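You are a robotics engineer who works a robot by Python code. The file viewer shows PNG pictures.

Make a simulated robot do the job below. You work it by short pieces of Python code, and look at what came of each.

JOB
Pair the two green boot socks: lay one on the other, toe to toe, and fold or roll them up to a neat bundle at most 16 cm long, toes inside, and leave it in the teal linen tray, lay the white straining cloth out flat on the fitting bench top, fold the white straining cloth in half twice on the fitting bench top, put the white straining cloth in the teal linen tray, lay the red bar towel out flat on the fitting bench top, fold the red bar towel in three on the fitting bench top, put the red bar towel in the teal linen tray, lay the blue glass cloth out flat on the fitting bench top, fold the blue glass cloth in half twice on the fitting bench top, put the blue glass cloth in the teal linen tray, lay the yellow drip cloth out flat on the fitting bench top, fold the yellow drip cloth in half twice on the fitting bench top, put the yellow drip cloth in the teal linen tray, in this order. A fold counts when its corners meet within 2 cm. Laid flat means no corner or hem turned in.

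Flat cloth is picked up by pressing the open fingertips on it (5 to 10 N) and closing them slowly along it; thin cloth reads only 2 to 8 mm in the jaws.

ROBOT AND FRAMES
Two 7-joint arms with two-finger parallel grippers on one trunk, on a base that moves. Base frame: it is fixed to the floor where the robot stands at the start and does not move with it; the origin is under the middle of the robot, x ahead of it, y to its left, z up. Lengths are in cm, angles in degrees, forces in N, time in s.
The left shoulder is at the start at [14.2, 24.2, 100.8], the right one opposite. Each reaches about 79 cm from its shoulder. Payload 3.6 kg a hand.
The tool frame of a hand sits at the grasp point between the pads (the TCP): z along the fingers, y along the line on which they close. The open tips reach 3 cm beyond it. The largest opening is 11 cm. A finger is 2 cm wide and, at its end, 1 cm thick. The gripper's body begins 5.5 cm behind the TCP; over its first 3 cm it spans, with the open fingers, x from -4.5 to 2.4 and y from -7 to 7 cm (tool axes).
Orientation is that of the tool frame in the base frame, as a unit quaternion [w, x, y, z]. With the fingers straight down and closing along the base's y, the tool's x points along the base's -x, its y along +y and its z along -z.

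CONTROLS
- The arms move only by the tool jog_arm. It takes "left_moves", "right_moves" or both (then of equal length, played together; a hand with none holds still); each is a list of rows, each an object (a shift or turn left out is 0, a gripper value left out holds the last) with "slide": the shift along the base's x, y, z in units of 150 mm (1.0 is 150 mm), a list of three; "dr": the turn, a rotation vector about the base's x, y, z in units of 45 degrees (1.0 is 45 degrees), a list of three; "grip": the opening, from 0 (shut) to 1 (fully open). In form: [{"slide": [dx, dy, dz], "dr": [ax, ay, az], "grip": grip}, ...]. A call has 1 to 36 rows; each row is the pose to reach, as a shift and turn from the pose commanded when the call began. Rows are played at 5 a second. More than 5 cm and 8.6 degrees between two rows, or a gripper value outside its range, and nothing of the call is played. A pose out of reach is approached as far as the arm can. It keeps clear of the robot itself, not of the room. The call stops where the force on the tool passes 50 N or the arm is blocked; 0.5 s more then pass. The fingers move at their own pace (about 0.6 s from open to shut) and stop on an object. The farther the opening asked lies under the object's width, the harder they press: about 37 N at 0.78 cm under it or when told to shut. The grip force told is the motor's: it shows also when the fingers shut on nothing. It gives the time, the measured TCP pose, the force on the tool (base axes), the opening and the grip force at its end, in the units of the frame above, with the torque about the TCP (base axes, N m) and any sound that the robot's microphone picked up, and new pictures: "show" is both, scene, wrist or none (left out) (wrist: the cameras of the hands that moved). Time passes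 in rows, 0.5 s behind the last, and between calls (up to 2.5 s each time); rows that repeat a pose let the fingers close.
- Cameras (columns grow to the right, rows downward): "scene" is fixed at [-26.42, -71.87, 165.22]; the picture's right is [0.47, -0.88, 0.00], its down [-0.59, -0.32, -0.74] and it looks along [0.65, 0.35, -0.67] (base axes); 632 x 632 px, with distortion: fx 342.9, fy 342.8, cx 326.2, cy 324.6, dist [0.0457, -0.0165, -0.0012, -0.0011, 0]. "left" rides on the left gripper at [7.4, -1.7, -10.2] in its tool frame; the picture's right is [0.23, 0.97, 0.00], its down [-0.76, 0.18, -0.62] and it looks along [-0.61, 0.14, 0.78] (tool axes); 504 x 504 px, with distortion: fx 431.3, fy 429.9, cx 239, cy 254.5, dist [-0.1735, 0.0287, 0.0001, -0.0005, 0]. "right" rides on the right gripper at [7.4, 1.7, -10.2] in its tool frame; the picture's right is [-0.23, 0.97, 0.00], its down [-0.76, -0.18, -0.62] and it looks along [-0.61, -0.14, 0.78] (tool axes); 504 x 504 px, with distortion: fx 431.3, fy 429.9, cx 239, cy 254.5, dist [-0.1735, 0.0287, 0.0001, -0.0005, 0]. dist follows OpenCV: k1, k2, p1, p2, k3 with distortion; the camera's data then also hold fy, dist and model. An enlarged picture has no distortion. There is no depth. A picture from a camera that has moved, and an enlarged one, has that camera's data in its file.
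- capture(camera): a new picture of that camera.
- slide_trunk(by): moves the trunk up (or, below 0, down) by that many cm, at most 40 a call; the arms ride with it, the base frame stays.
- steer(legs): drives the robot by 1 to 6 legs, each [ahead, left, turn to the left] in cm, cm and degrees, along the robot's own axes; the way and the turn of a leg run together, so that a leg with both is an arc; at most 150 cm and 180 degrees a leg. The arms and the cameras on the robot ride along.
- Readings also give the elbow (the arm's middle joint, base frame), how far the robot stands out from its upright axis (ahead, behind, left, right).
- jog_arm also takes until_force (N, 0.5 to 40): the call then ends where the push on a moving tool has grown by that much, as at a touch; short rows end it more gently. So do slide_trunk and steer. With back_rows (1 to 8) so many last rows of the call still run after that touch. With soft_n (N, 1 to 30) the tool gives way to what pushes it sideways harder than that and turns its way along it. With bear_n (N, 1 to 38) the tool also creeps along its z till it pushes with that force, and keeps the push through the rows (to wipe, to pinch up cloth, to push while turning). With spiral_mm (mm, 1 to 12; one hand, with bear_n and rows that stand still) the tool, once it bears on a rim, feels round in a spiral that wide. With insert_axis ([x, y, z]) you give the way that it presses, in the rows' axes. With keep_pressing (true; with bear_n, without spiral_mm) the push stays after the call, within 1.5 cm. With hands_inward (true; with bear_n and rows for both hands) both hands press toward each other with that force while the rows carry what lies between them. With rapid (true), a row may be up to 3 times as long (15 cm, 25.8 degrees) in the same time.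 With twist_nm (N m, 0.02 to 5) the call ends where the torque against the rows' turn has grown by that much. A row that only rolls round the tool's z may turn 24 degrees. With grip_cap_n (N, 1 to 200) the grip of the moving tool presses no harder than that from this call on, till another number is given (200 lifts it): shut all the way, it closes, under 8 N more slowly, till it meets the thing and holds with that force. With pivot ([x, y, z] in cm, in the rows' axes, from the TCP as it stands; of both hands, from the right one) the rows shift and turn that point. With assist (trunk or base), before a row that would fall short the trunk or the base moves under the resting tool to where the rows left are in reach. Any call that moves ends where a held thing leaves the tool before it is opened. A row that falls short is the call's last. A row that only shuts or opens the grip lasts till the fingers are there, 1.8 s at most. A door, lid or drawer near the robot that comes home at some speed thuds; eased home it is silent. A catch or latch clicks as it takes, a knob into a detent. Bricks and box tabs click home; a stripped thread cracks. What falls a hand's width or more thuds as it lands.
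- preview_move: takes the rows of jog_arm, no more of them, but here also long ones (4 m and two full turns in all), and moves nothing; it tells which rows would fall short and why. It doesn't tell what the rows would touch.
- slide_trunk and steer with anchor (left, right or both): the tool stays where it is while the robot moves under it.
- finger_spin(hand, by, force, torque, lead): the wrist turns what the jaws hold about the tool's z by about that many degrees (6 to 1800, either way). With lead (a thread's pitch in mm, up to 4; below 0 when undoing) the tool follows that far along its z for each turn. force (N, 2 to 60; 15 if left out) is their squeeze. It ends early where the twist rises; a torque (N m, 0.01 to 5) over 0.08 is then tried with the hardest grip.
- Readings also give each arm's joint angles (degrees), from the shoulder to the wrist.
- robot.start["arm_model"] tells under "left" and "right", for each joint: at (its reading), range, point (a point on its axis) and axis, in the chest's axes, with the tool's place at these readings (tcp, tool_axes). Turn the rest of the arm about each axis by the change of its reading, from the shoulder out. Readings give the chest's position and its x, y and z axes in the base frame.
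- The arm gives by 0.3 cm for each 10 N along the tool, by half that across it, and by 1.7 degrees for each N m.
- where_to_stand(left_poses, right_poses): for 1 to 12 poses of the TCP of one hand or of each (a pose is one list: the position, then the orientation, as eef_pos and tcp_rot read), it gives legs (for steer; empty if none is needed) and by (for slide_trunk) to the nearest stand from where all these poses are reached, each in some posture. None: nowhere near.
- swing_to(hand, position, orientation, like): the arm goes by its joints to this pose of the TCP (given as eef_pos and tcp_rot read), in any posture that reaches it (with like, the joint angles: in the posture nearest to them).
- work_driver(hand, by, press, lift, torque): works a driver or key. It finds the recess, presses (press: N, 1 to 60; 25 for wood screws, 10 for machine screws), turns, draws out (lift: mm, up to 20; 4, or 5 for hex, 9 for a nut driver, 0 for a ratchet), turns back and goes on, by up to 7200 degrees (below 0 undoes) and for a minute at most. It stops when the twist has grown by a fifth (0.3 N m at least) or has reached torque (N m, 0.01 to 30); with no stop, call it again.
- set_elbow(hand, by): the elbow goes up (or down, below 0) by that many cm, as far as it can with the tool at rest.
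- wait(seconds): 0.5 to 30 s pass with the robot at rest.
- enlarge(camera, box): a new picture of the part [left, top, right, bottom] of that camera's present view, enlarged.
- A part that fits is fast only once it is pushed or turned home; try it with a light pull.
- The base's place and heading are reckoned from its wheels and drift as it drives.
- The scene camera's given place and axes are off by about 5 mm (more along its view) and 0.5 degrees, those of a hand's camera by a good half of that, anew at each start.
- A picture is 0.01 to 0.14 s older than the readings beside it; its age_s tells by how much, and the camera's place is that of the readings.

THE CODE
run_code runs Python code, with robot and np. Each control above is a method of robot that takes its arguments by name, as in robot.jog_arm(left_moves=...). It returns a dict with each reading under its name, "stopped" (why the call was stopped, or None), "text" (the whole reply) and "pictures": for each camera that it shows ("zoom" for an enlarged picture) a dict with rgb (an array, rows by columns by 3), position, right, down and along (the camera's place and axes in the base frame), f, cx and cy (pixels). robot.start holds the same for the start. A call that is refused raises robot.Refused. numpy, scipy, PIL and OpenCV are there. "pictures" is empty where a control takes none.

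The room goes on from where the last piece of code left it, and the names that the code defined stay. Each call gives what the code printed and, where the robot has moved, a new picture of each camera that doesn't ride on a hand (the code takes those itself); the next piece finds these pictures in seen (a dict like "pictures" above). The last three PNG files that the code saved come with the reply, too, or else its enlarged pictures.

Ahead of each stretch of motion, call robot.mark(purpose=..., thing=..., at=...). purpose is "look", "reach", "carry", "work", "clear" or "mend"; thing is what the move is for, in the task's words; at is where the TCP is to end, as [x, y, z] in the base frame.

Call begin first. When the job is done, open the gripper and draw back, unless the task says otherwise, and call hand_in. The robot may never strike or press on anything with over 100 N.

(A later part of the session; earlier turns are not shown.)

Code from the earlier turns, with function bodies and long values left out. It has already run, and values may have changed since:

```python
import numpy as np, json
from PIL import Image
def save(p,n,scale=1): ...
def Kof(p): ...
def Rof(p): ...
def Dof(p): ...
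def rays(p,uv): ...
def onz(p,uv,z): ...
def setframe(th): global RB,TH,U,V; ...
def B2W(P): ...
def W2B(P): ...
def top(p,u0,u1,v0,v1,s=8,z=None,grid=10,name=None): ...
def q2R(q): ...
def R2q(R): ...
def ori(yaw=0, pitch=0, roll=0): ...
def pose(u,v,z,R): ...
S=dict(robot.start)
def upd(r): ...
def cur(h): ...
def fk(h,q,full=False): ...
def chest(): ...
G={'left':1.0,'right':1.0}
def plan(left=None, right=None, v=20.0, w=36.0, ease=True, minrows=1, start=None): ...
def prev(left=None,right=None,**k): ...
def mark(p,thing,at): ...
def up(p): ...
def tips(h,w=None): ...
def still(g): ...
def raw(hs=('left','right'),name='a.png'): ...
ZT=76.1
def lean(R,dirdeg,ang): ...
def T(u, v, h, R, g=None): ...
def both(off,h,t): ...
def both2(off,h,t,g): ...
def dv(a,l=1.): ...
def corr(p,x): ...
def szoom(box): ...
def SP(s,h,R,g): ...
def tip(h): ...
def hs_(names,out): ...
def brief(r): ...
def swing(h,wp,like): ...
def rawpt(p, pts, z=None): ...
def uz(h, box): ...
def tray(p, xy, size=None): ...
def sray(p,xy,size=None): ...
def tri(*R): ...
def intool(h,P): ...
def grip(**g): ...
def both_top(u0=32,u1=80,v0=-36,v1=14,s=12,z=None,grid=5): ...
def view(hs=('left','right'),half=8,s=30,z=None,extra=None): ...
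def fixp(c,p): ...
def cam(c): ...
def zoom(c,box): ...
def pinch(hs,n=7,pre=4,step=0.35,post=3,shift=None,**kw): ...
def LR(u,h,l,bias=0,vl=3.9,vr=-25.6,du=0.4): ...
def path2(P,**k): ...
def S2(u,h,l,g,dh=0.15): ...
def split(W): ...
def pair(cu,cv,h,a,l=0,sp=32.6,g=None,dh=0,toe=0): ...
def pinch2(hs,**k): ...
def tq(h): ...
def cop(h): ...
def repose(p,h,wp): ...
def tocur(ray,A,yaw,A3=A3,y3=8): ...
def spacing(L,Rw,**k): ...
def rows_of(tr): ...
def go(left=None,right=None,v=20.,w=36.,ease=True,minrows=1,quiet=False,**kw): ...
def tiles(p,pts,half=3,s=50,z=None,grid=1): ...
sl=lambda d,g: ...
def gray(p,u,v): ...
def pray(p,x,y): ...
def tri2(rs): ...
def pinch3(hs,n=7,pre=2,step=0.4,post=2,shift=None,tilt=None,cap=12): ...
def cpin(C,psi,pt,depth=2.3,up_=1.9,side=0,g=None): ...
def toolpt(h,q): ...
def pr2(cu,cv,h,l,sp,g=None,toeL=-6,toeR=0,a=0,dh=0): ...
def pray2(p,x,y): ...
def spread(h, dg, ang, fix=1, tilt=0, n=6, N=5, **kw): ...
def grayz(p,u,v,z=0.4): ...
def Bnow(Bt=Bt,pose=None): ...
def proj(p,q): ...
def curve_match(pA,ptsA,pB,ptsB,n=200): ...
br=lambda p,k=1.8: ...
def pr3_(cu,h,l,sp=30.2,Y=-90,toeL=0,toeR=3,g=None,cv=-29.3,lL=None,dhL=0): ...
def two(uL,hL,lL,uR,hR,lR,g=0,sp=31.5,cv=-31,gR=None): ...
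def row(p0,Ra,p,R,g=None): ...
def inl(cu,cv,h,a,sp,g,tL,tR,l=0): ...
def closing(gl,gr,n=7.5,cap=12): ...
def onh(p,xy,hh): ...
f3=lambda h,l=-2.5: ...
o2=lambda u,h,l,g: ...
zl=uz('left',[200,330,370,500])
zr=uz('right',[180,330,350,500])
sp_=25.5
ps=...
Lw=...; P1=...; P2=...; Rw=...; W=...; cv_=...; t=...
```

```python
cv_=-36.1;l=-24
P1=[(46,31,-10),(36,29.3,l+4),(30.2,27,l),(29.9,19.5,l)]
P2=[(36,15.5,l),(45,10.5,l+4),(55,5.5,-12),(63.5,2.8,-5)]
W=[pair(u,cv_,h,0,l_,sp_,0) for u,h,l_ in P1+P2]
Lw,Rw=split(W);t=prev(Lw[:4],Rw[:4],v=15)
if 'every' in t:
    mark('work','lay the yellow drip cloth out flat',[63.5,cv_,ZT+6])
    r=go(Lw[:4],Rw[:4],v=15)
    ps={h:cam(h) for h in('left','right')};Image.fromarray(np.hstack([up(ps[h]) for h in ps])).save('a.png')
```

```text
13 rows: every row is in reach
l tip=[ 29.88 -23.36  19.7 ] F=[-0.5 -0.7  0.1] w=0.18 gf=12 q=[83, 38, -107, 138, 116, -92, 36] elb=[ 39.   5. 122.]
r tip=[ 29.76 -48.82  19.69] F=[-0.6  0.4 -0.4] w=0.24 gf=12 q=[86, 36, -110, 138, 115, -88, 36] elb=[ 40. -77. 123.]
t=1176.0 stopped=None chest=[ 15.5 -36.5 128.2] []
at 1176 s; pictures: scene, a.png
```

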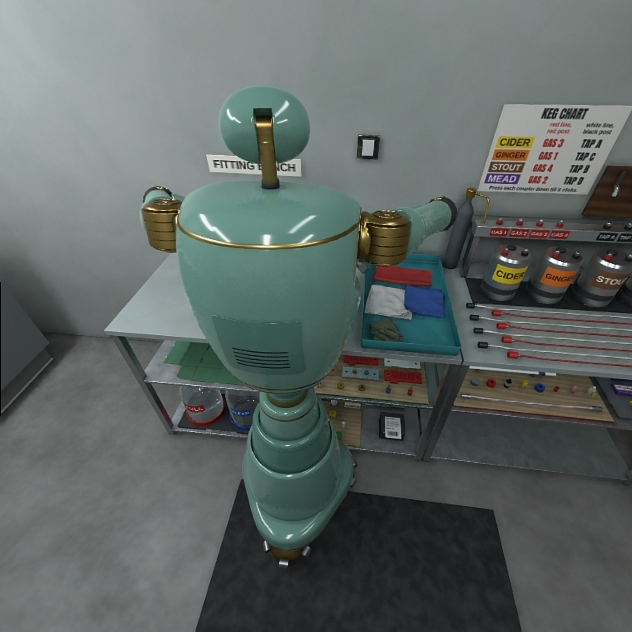

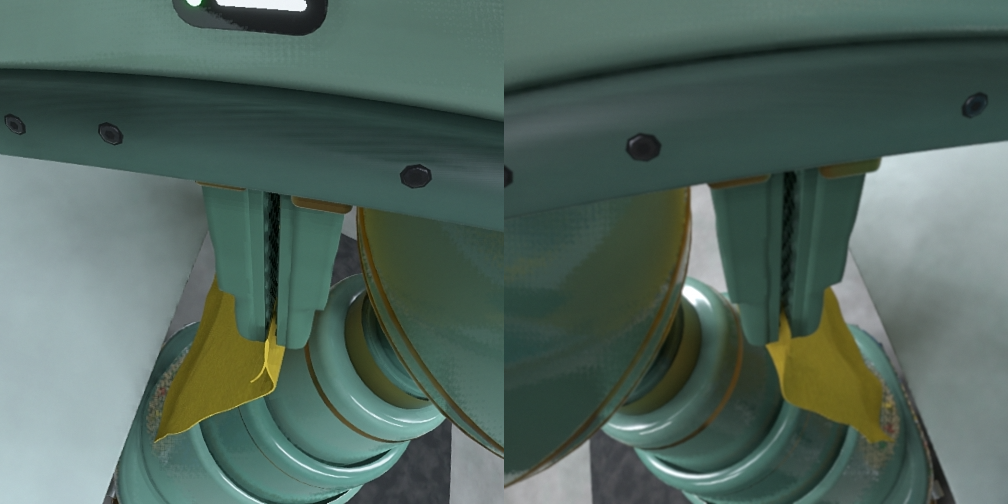

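```python
t=prev(Lw[4:],Rw[4:],v=14)
if 'every' in t:
    r=go(Lw[4:],Rw[4:],v=14)
    ps=both_top(34,76,-58,-14,s=11)
```

```text
15 rows: every row is in reach
l tip=[ 63.51 -23.47   2.95] F=[-0.6  0.3 -0.3] w=0.18 gf=12 q=[68, 13, -93, 52, 101, -84, -25] elb=[ 41.  -8. 114.]
r tip=[ 63.74 -48.89   2.88] F=[-0.7  0.2 -0.4] w=0.24 gf=12 q=[70, 14, -97, 53, 104, -81, -24] elb=[ 42. -65. 114.]
t=1181.0 stopped=None chest=[ 15.5 -36.5 128.1] []
at 1181 s; pictures: scene, t2.png, a.png, b.png
```

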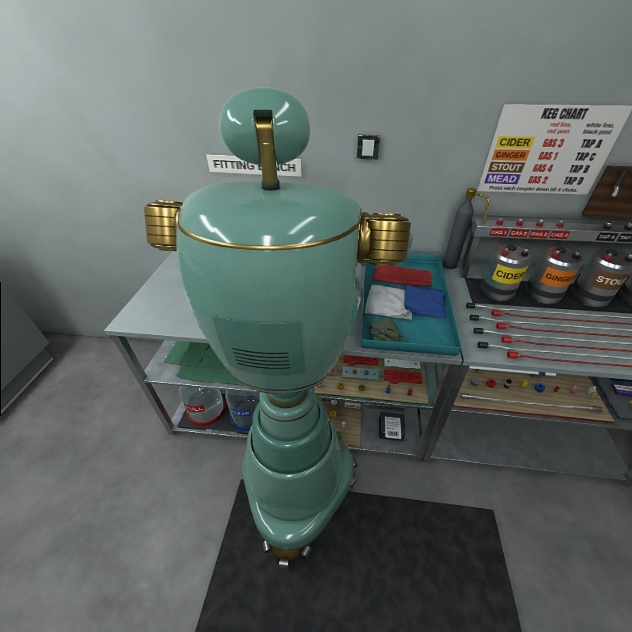

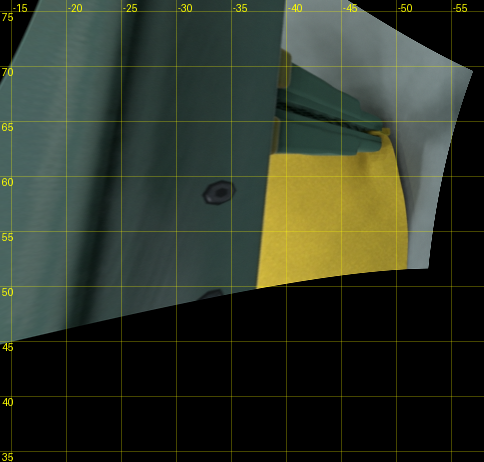

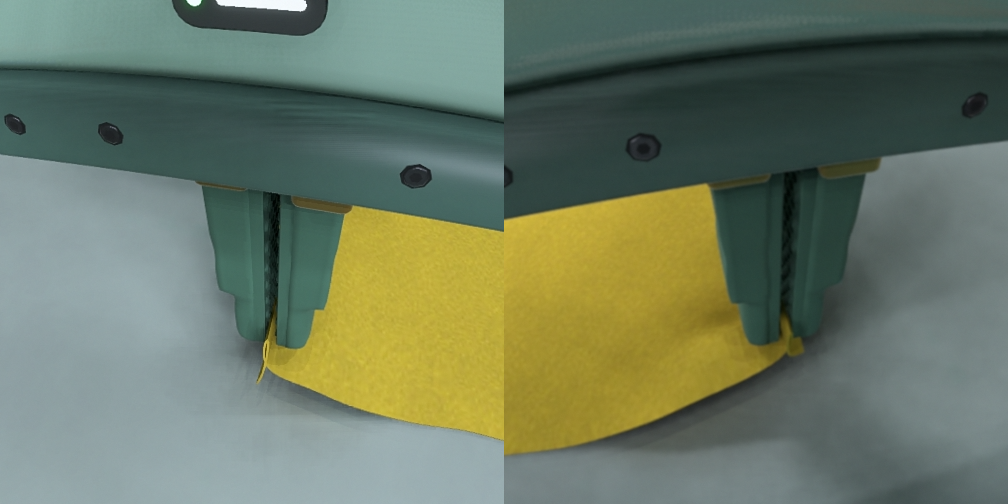

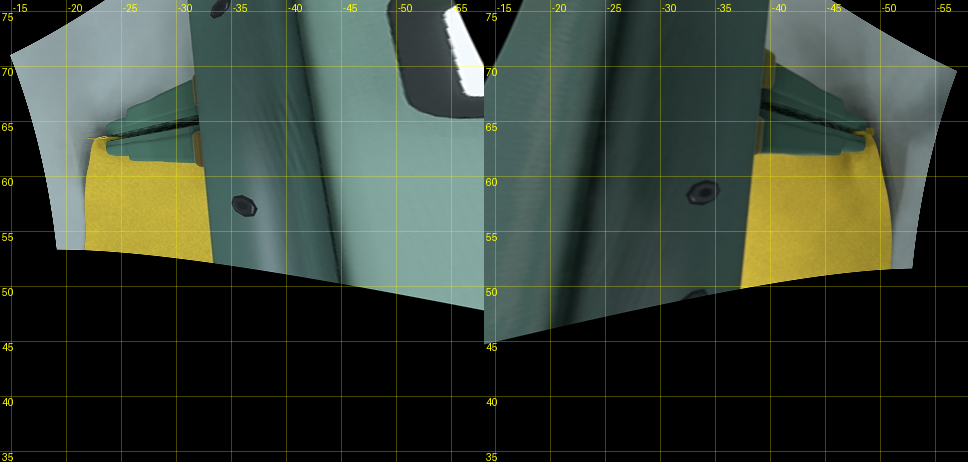

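```python
zl=uz('left',[215,295,325,405]);zr=uz('right',[230,290,340,400])
Image.fromarray(np.hstack([up(zl),up(zr)])).save('a.png')
```

```text
at 1181 s; pictures: a.png
```

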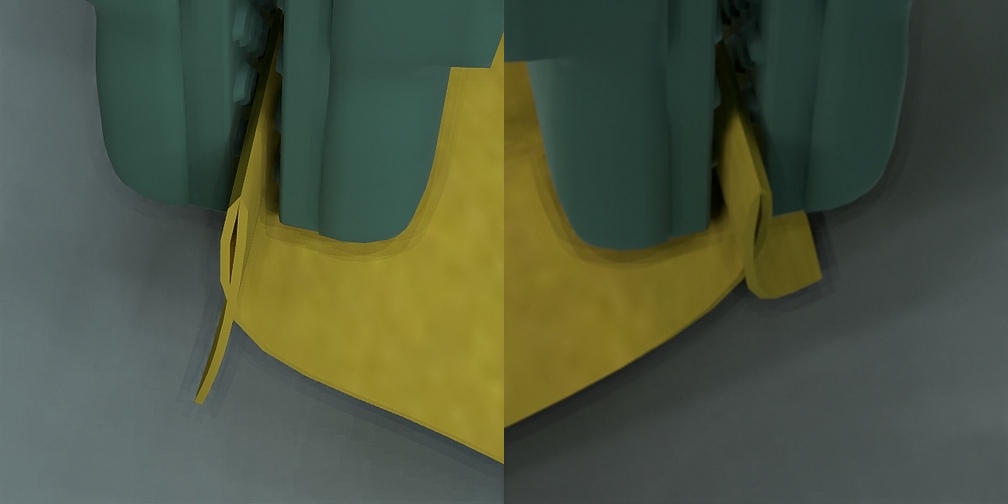

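```python
W=[pair(64.0,cv_,1.9,0,-1,sp_,0),pair(63.3,cv_,1.0,0,1,sp_,0),pair(62.5,cv_,0.35,0,1,sp_,0)]
Lw,Rw=split(W);t=prev(Lw,Rw)
if 'every' in t:
    r=go(Lw,Rw,v=5,minrows=5)
    zl=uz('left',[185,280,325,420]);zr=uz('right',[220,280,360,420])
    Image.fromarray(np.hstack([up(zl),up(zr)])).save('a.png')
```

```text
3 rows: every row is in reach
l tip=[ 62.53 -23.24   0.3 ] F=[-0.5 -1.1  0.5] w=0.18 gf=12 q=[67, 16, -98, 60, 91, -72, -20] elb=[ 40.  -6. 113.]
r tip=[ 62.25 -48.96   0.34] F=[-0.2  0.8  1.6] w=0.24 gf=12 q=[69, 18, -103, 63, 92, -70, -17] elb=[ 41. -67. 114.]
t=1183.5 stopped=None chest=[ 15.6 -36.5 128.3] []
at 1184 s; pictures: scene, a.png
```

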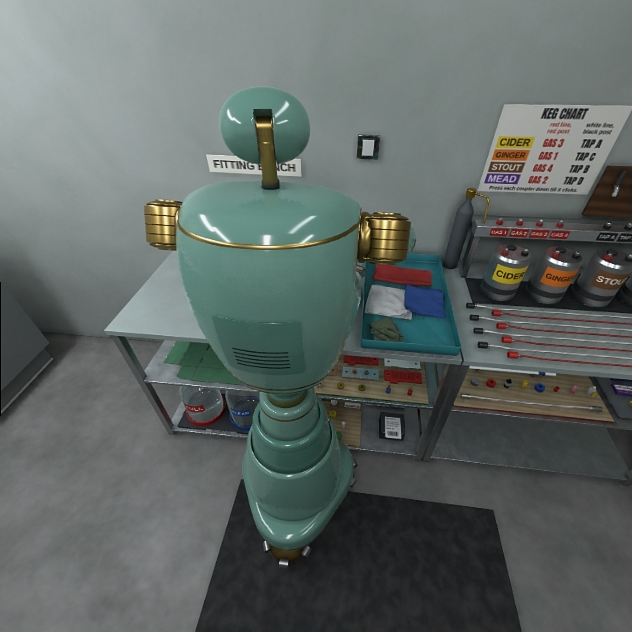

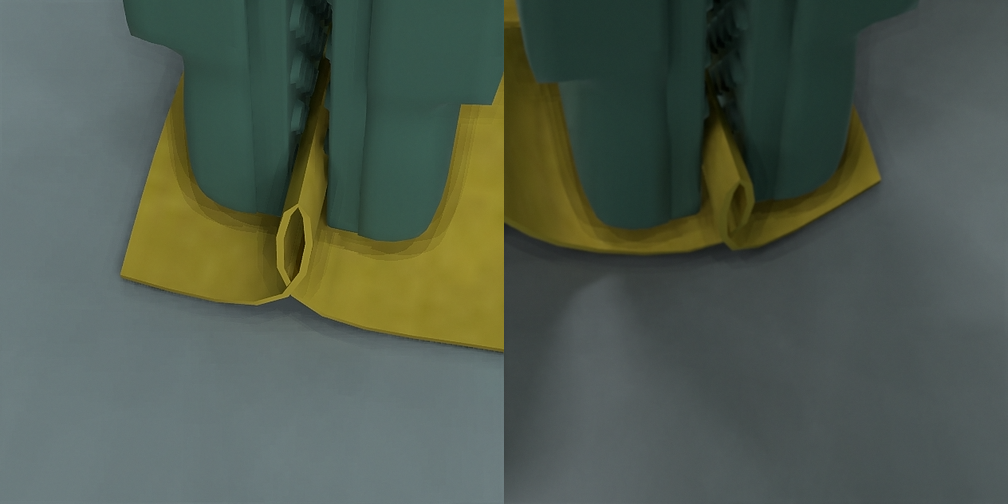

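```python
N=7;rows=[sl([2.7*k/N,0,0],(0.2+4.2*k/N)/11) for k in range(1,N+1)]
print(robot.preview_move(left_moves=rows,right_moves=rows)['text'])
mark('work','flatten the far corners of the yellow drip cloth',[65,cv_,ZT+3])
r=upd(robot.jog_arm(left_moves=[still(0)]*2+rows,right_moves=[still(0)]*2+rows,bear_n=4.5));G['left']=G['right']=4.4/11;brief(r)
ps=view(half=7)
```

```text
every row is in reach
l tip=[ 65.13 -23.3    0.18] F=[-0.3  0.2  1.1] w=4.35 gf=0 q=[66, 11, -96, 47, 94, -73, -29] elb=[ 40.  -9. 113.]
r tip=[ 65.02 -48.96   0.13] F=[-1.2  0.4  6. ] w=4.40 gf=1 q=[68, 12, -100, 50, 96, -71, -26] elb=[ 41. -64. 114.]
t=1185.8 stopped=None chest=[ 15.4 -36.4 128.2] []
at 1186 s; pictures: scene, t.png, a.png, b.png
```

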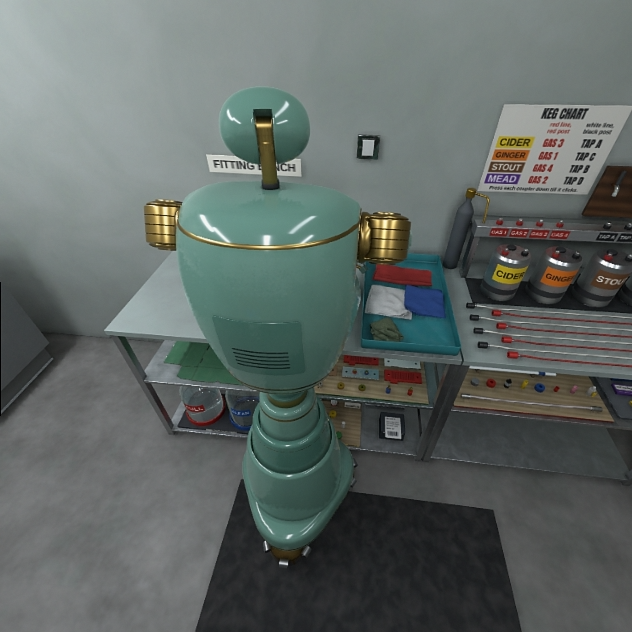

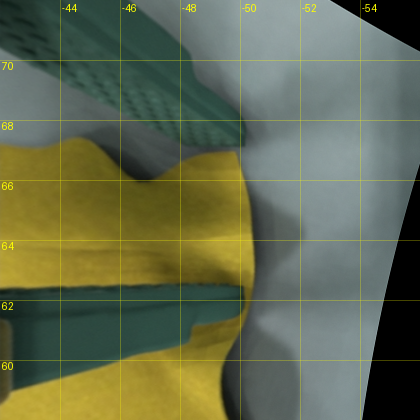

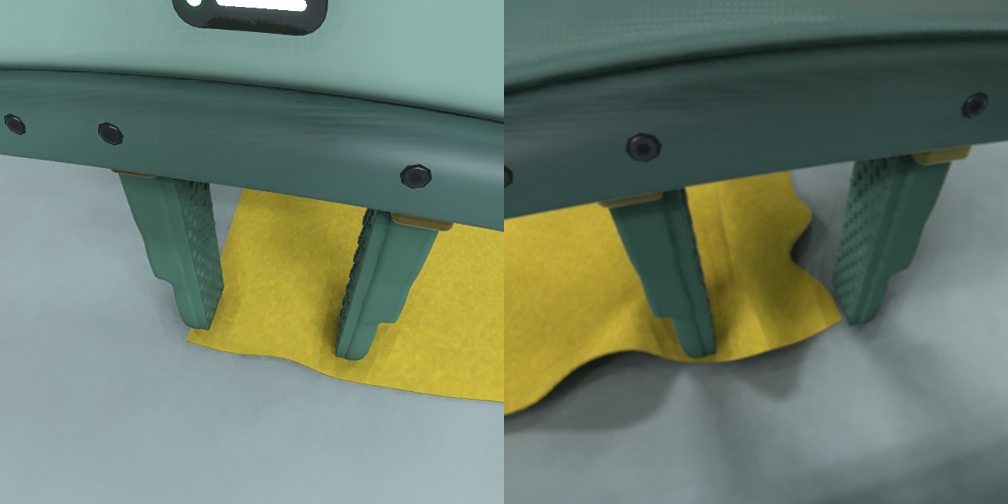

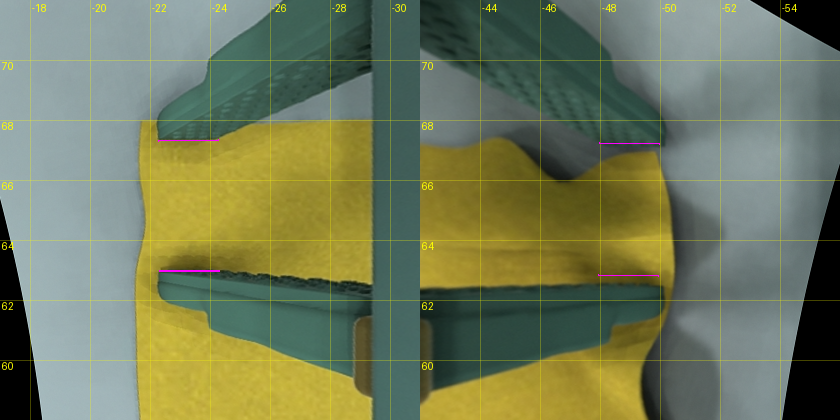

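```python
W=[pair(64.8,cv_,3,0,0,sp_,4.4),pair(59,cv_,15,0,-2,sp_+1,5.2),pair(53.5,cv_,24,0,-2,sp_+2,6)]
Lw,Rw=split(W);t=prev(Lw,Rw)
if 'every' in t:
    mark('clear','yellow drip cloth laid flat',[53.5,cv_,ZT+27])
    r=go(Lw,Rw,v=18)
    ps=both_top(32,74,-58,-14,s=11)
```

```text
8 rows: every row is in reach
l tip=[ 53.7  -22.2   23.98] F=[-0.8 -0.  -0.2] w=5.94 gf=0 q=[92, 37, -96, 111, 116, -100, 15] elb=[ 40.   5. 126.]
r tip=[ 53.37 -49.75  23.98] F=[-0.2 -0.7  0.2] w=5.97 gf=0 q=[96, 37, -102, 113, 115, -95, 16] elb=[ 41. -77. 128.]
t=1188.7 stopped=None chest=[ 15.6 -36.5 128.2] []
at 1189 s; pictures: scene, t2.png, a.png, b.png
```

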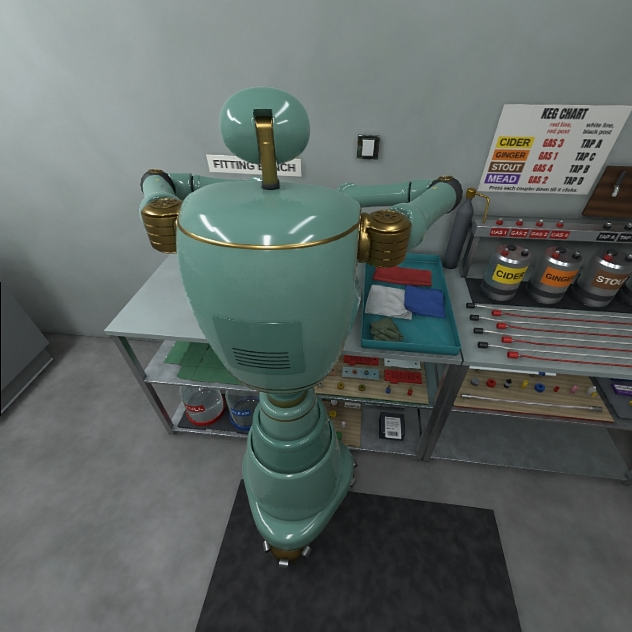

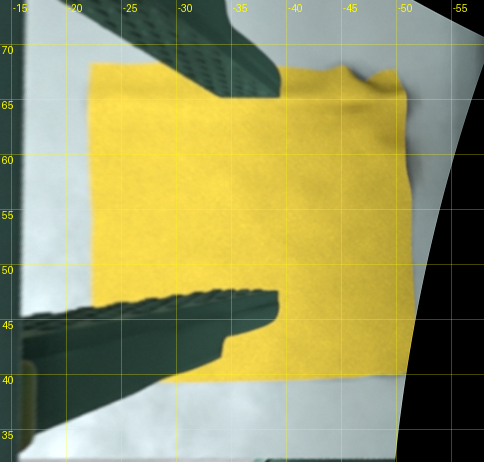

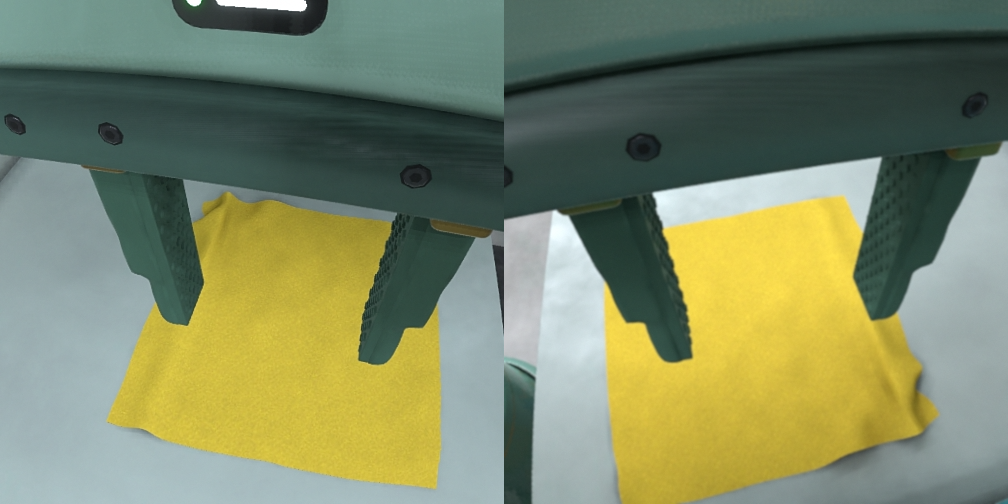

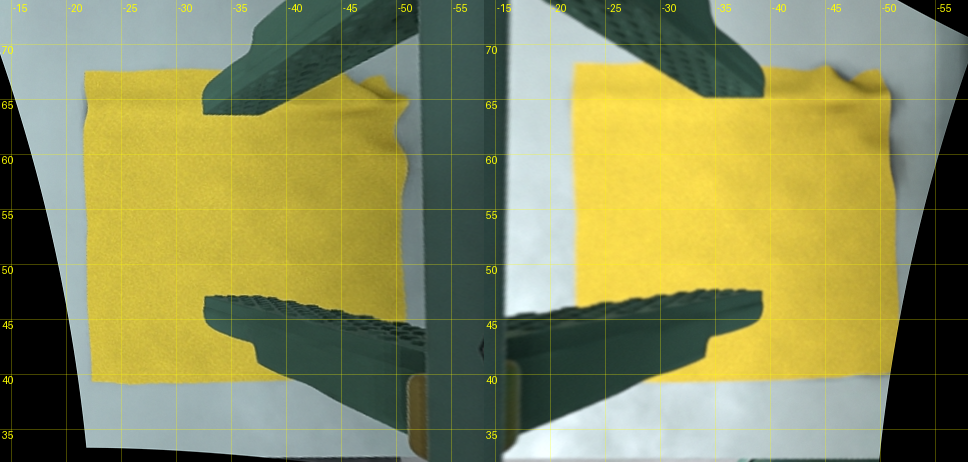

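```python
zl=uz('left',[180,170,300,290]);zr=uz('right',[320,335,450,465])
Image.fromarray(np.hstack([up(zl),up(zr)])).save('a.png')
```

```text
at 1189 s; pictures: a.png
```

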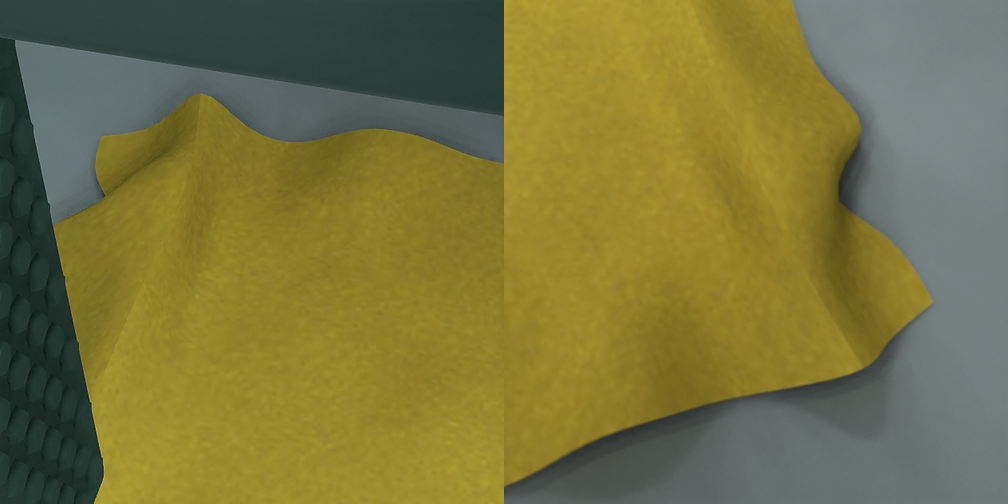

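```python
print('corner',tri(tray(zl,(103,136),504),tray(zr,(933-504,303),504)))
print('peak',tri(tray(zl,(201,94),504),tray(zr,(868-504,368),504)))
print('corner on bench',onh(zl,(103,136),0.1),onh(zr,(933-504,303),0.1))
pl,pr=ps['left'],ps['right']
for nm,p,xy in(('FL',pl,(106,421)),('NL',pl,(437,489)),('FL r',pr,(843-504,196)),('FR r',pr,(939-504,413))):print(nm,onh(p,xy,0.1).round(2))
```

```text
corner (array([ 67.78, -49.74,  -0.84]), [0.27, 0.27])
peak (array([ 65.07, -50.97,   0.34]), [0.28, 0.28])
corner on bench [ 67.13 -48.77   0.1 ] [ 67.66 -49.92   0.1 ]
FL [ 67.47 -21.72   0.1 ]
NL [ 39.25 -22.29   0.1 ]
FL r [ 68.09 -22.49   0.1 ]
FR r [ 67.72 -49.8    0.1 ]
at 1189 s; pictures: none, as the robot has not moved
```

```python
mark('reach','far-right corner of the yellow drip cloth',[67,-49.2,ZT+3])
r=upd(robot.slide_trunk(by=-11));brief(r)
Lw=[T(53.4,-23.2,8,ori(-90,0),6),T(53.2,-23.7,5,ori(-90,0),6)]
Rw=[T(62,-49.3,8,ori(90,0),2.5),T(67.1,-49.1,2.5,ori(90,0),0.3)]
t=prev(Lw,Rw)
if 'every' in t:
    go(Lw,Rw,v=16)
    ps=view(half=7)
```

```text
l tip=[ 53.45 -22.34  12.98] F=[ 0.5 -0.4  0. ] w=5.94 gf=0 q=[98, 39, -98, 118, 115, -99, 19] elb=[ 42.   5. 116.]
r tip=[ 53.46 -49.97  12.81] F=[-0.5 -0.4  0.2] w=5.97 gf=0 q=[100, 39, -100, 119, 114, -97, 21] elb=[ 43. -78. 117.]
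t=1190.6 stopped=None chest=[ 18.2 -36.4 117.2] []
6 rows: every row is in reach
l tip=[ 53.26 -23.86   4.94] F=[ 0.4  0.2 -0.7] w=5.94 gf=0 q=[88, 35, -101, 113, 100, -93, 18] elb=[ 43.   3. 111.]
r tip=[ 67.14 -48.98   2.35] F=[-0.5  0.6  0.2] w=3.15 gf=0 q=[86, 23, -96, 76, 105, -90, -8] elb=[ 46. -70. 110.]
t=1192.7 stopped=None chest=[ 18.2 -36.5 117.2] []
at 1193 s; pictures: scene, t.png, a.png, b.png
```

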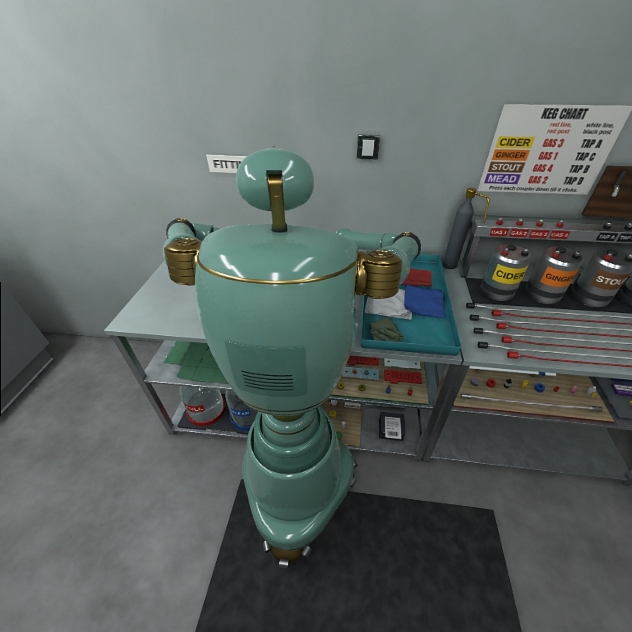

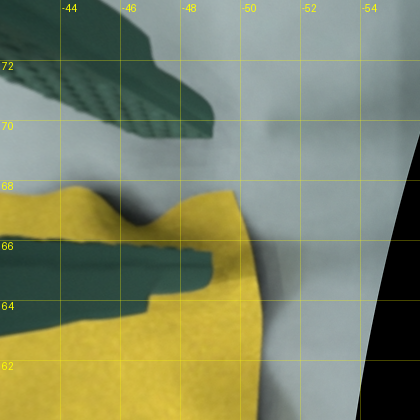

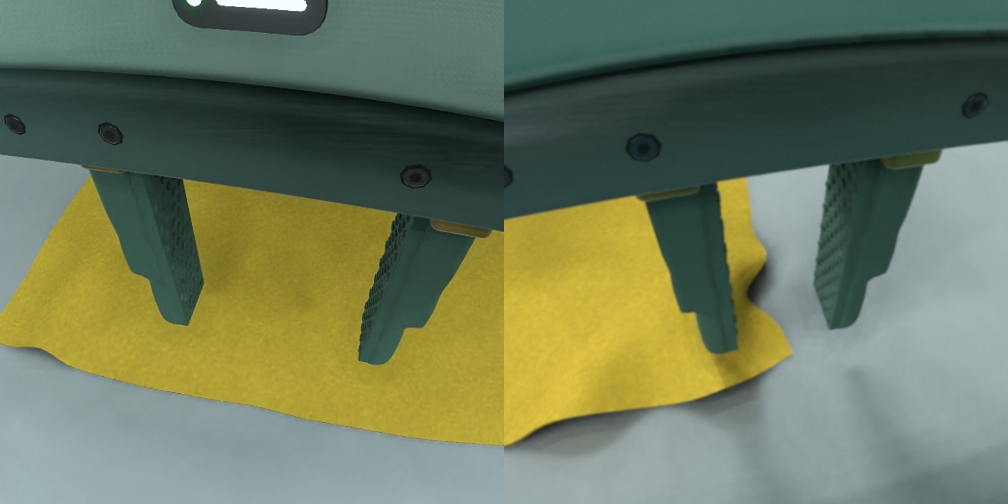

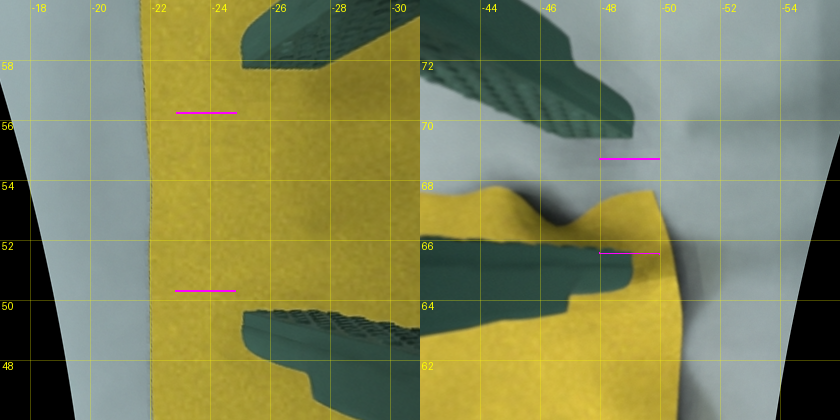

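```python
print(S['right_gripper_width'])
go(None,[T(66.8,-49.0,0.5,ori(90,0),0.3)],v=4,minrows=4)
mark('work','smooth the far-right corner of the yellow drip cloth',[68,-50,ZT+3])
g=G['right']
rows=[still(g)]*3+[sl([1.15*k/5,-0.95*k/5,0],g) for k in range(1,6)]
r=upd(robot.jog_arm(right_moves=rows,bear_n=3.5));brief(r)
ps=view(half=7)
```

```text
3.15
l tip=[ 53.26 -23.85   4.95] F=[-0.5 -1.   0. ] w=5.94 gf=0 q=[88, 35, -101, 113, 100, -93, 18] elb=[ 43.   3. 111.]
r tip=[ 66.76 -49.05   0.52] F=[ 0.1 -0.   0.1] w=0.21 gf=0 q=[83, 24, -96, 75, 102, -87, -9] elb=[ 46. -70. 109.]
t=1196.0 stopped=None chest=[ 18.2 -36.5 117.2] []
l tip=[ 53.24 -23.84   4.94] F=[1. 0. 0.] w=5.94 gf=0 q=[88, 35, -101, 113, 100, -93, 18] elb=[ 43.   3. 111.]
r tip=[ 67.92 -50.05  -0.1 ] F=[-0.9  0.4  3.4] w=0.21 gf=0 q=[83, 23, -95, 71, 103, -87, -13] elb=[ 46. -70. 108.]
t=1198.1 stopped=None chest=[ 18.1 -36.5 117.2] []
at 1198 s; pictures: scene, t.png, a.png, b.png
```

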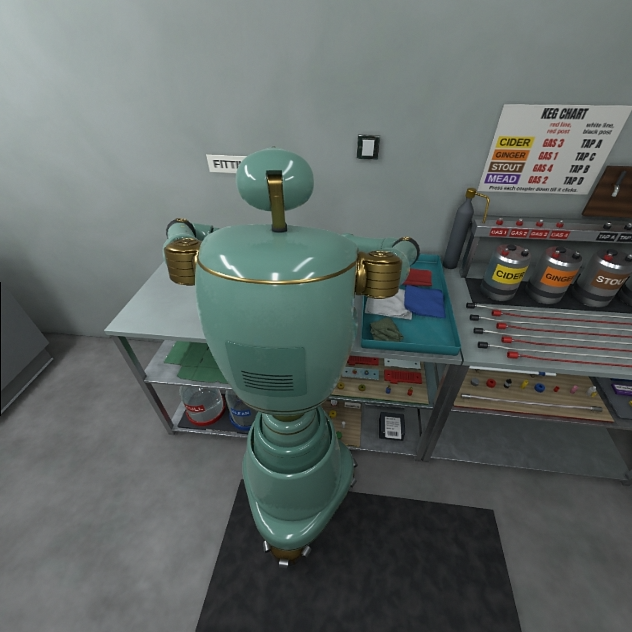

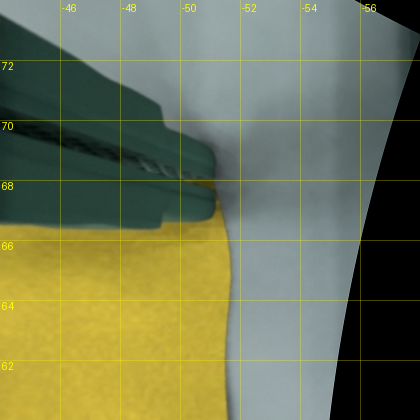

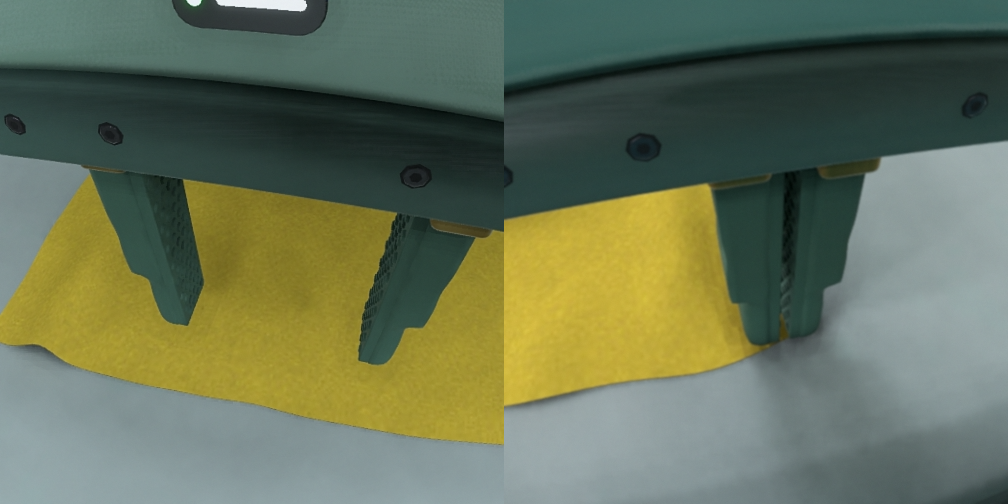

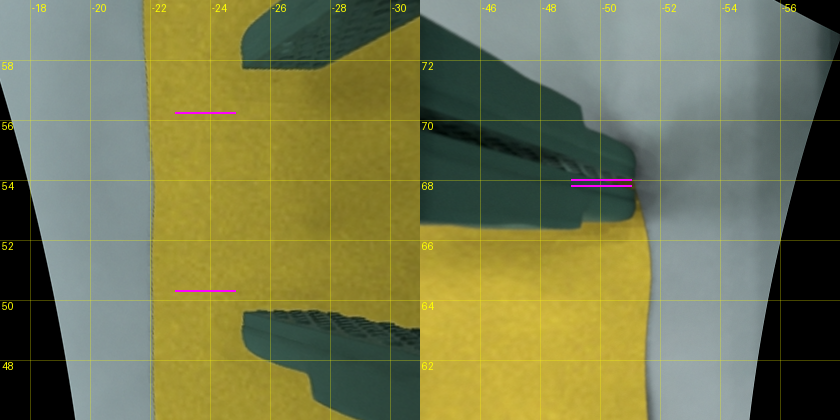

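```python
mark('reach','middles of the yellow drip cloth\'s side edges',[54,-49.5,ZT+3])
Rw=[T(67.9,-50.0,2.5,ori(90,0),0.6),T(61,-50.3,12,ori(90,0),3.5),T(53.6,-50.5,17,ori(90,0),6)]
go(None,Rw,v=16)
ps=both_top(32,74,-58,-14,s=11)
```

```text
l tip=[ 53.28 -23.85   4.94] F=[-0.8 -0.  -0.4] w=5.94 gf=0 q=[88, 35, -101, 113, 100, -93, 18] elb=[ 43.   3. 111.]
r tip=[ 53.63 -50.43  16.99] F=[-0.1 -0.4  0.8] w=6.00 gf=0 q=[104, 40, -97, 121, 121, -102, 22] elb=[ 43. -78. 119.]
t=1200.4 stopped=None chest=[ 18.2 -36.5 117.2] []
at 1200 s; pictures: scene, t2.png, a.png, b.png
```

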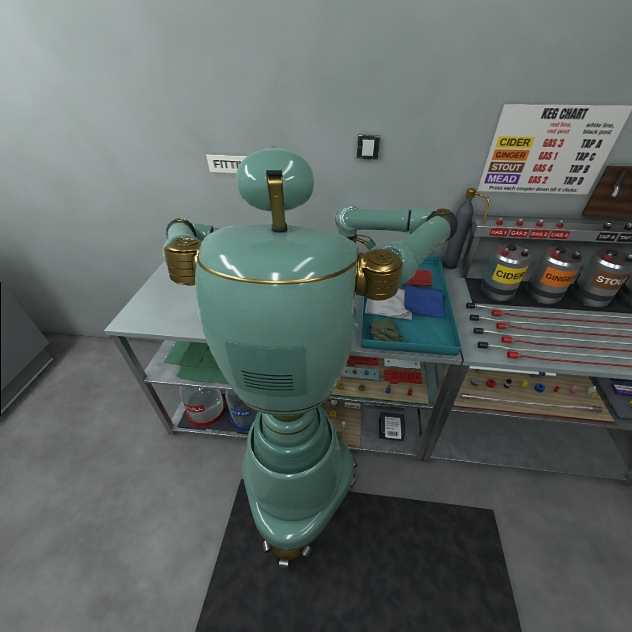

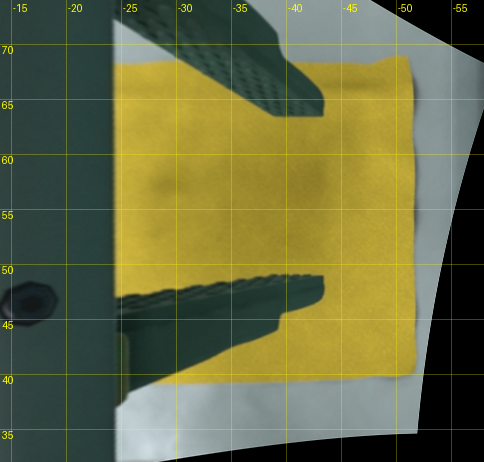

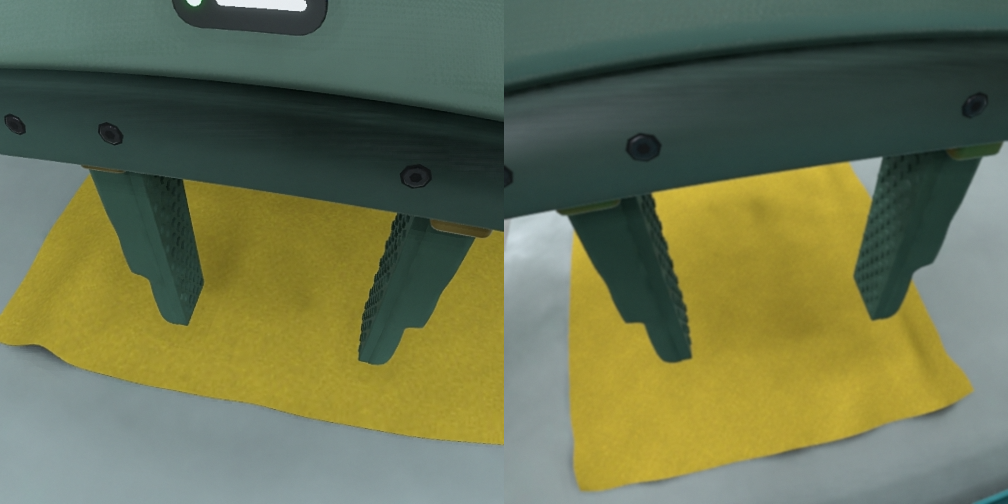

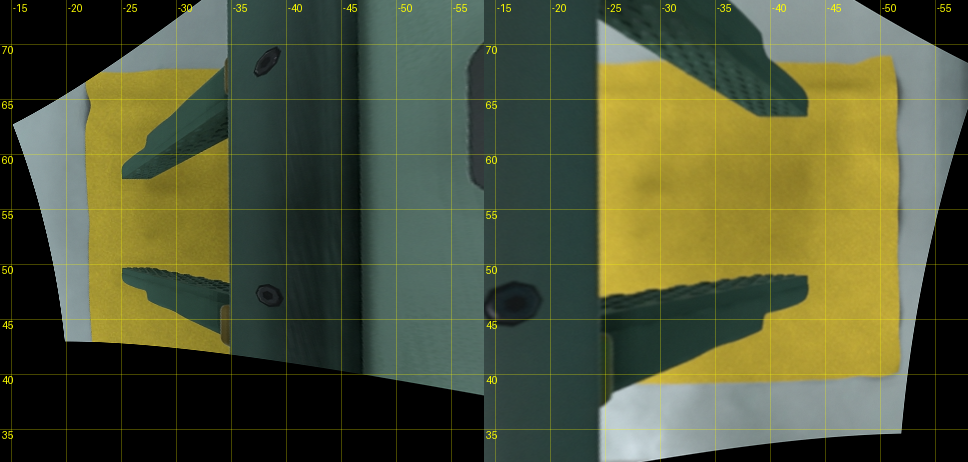

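```python
z1=uz('right',[50,424,130,504]);z2=uz('right',[410,350,490,430]);z3=uz('left',[0,300,90,390])
Image.fromarray(np.hstack([up(z1),up(z2),up(z3)])).save('a.png')
```

```text
at 1200 s; pictures: a.png
```

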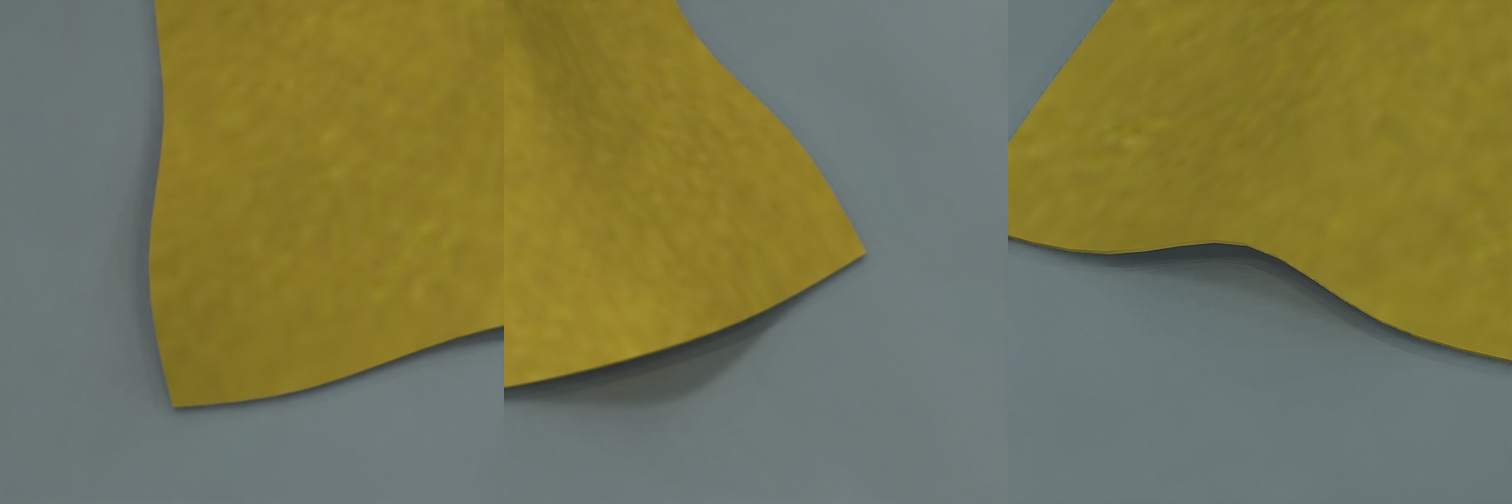

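```python
Lw=[T(53.35,-23.95,3,ori(-90,0),6),T(53.35,-24.0,0.5,ori(-90,0),6)]
Rw=[T(54.1,-49.7,4,ori(90,0),6),T(54.15,-49.6,0.5,ori(90,0),6)]
t=prev(Lw,Rw)
if 'every' in t:
    mark('reach','middles of the yellow drip cloth\'s side edges',[53.8,-36.8,ZT+3])
    go(Lw,Rw,v=12)
    r=upd(robot.jog_arm(left_moves=[still(G['left'])]*5,right_moves=[still(G['right'])]*5,bear_n=7));brief(r);print(cop('left'),cop('right'))
    ps=view(half=7)
```

```text
6 rows: every row is in reach
l tip=[ 53.47 -23.93   0.46] F=[-0.7 -0.3 -0.2] w=5.94 gf=0 q=[82, 33, -102, 108, 93, -89, 16] elb=[ 42.   3. 108.]
r tip=[ 54.12 -49.89   0.53] F=[-0.3 -0.5  0.1] w=6.00 gf=0 q=[81, 36, -101, 109, 93, -89, 14] elb=[ 42. -76. 108.]
t=1202.5 stopped=None chest=[ 18.2 -36.5 117.2] []
l tip=[ 53.41 -23.9    0.  ] F=[-1.4 -0.5  6.3] w=5.94 gf=0 q=[81, 33, -102, 108, 93, -89, 15] elb=[ 42.   3. 108.]
r tip=[ 54.19 -49.79   0.11] F=[-0.6 -0.3 10.4] w=6.00 gf=0 q=[81, 35, -101, 108, 93, -89, 14] elb=[ 42. -76. 108.]
t=1203.7 stopped=None chest=[ 18.1 -36.5 117.3] ['left_mean force: [-0.16, 0.06, 4.3]', 'right_mean force: [0.41, -0.1, 3.95]']
(-0.13, 6.3) (1.13, 10.4)
at 1204 s; pictures: scene, t.png, a.png, b.png
```

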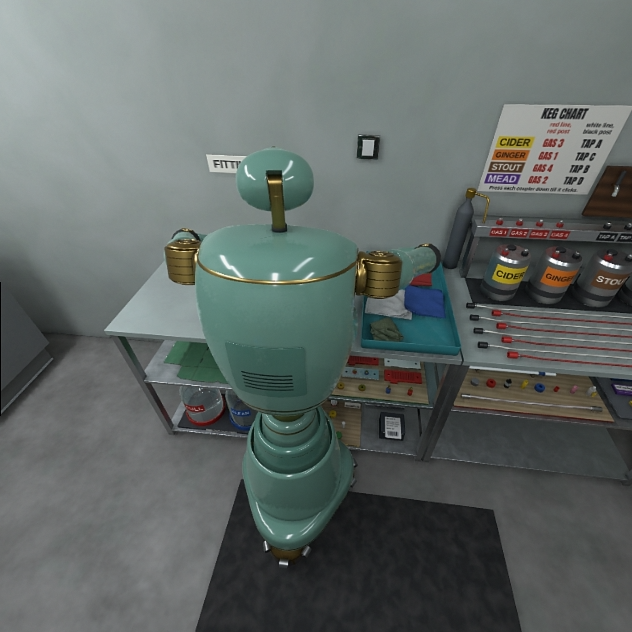

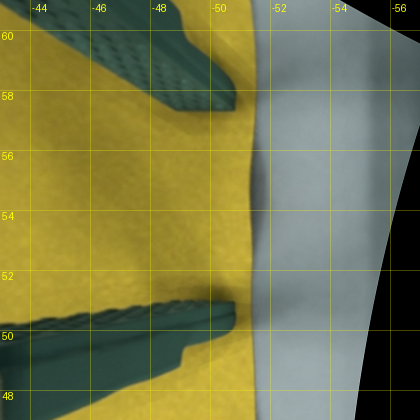

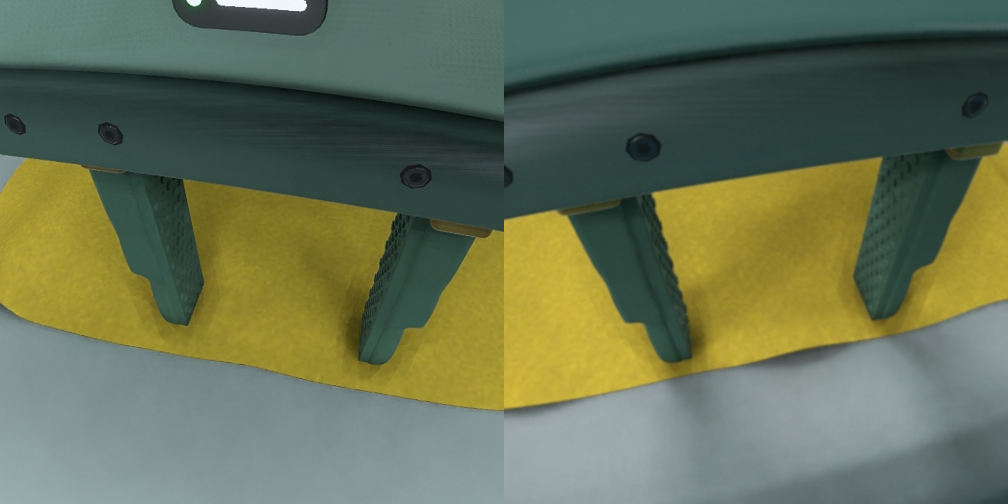

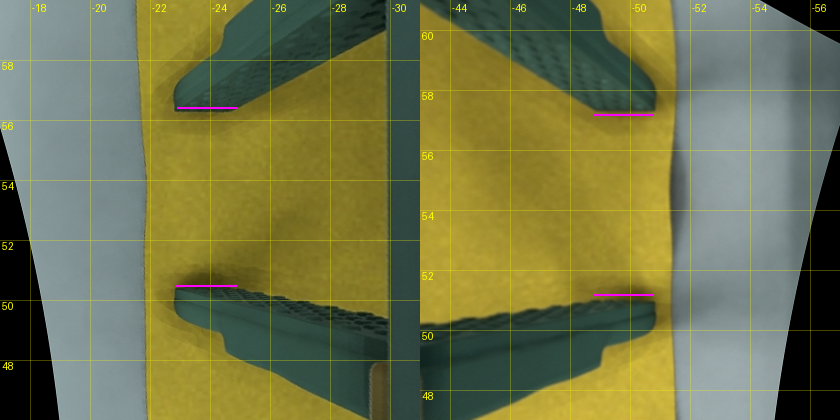

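```python
mark('work','first fold of the yellow drip cloth',[53.8,-36.8,ZT+3])
r=pinch3(('left','right'),n=7.5,pre=1)
ps=view(half=7)
```

```text
l tip=[ 53.45 -23.87   0.  ] F=[1.2 0.3 9.3] w=0.22 gf=12 q=[81, 33, -101, 108, 92, -89, 16] elb=[ 42.   3. 108.]
r tip=[ 54.22 -49.97  -0.05] F=[-0.   0.4  5.8] w=0.22 gf=11 q=[80, 36, -100, 108, 92, -88, 14] elb=[ 42. -76. 108.]
t=1219.9 stopped=None chest=[ 18.1 -36.5 117.3] ['left_mean force: [0.7, 0.21, 7.68]', 'right_mean force: [0.36, 0.89, 7.99]']
at 1220 s; pictures: scene, t.png, a.png, b.png
```

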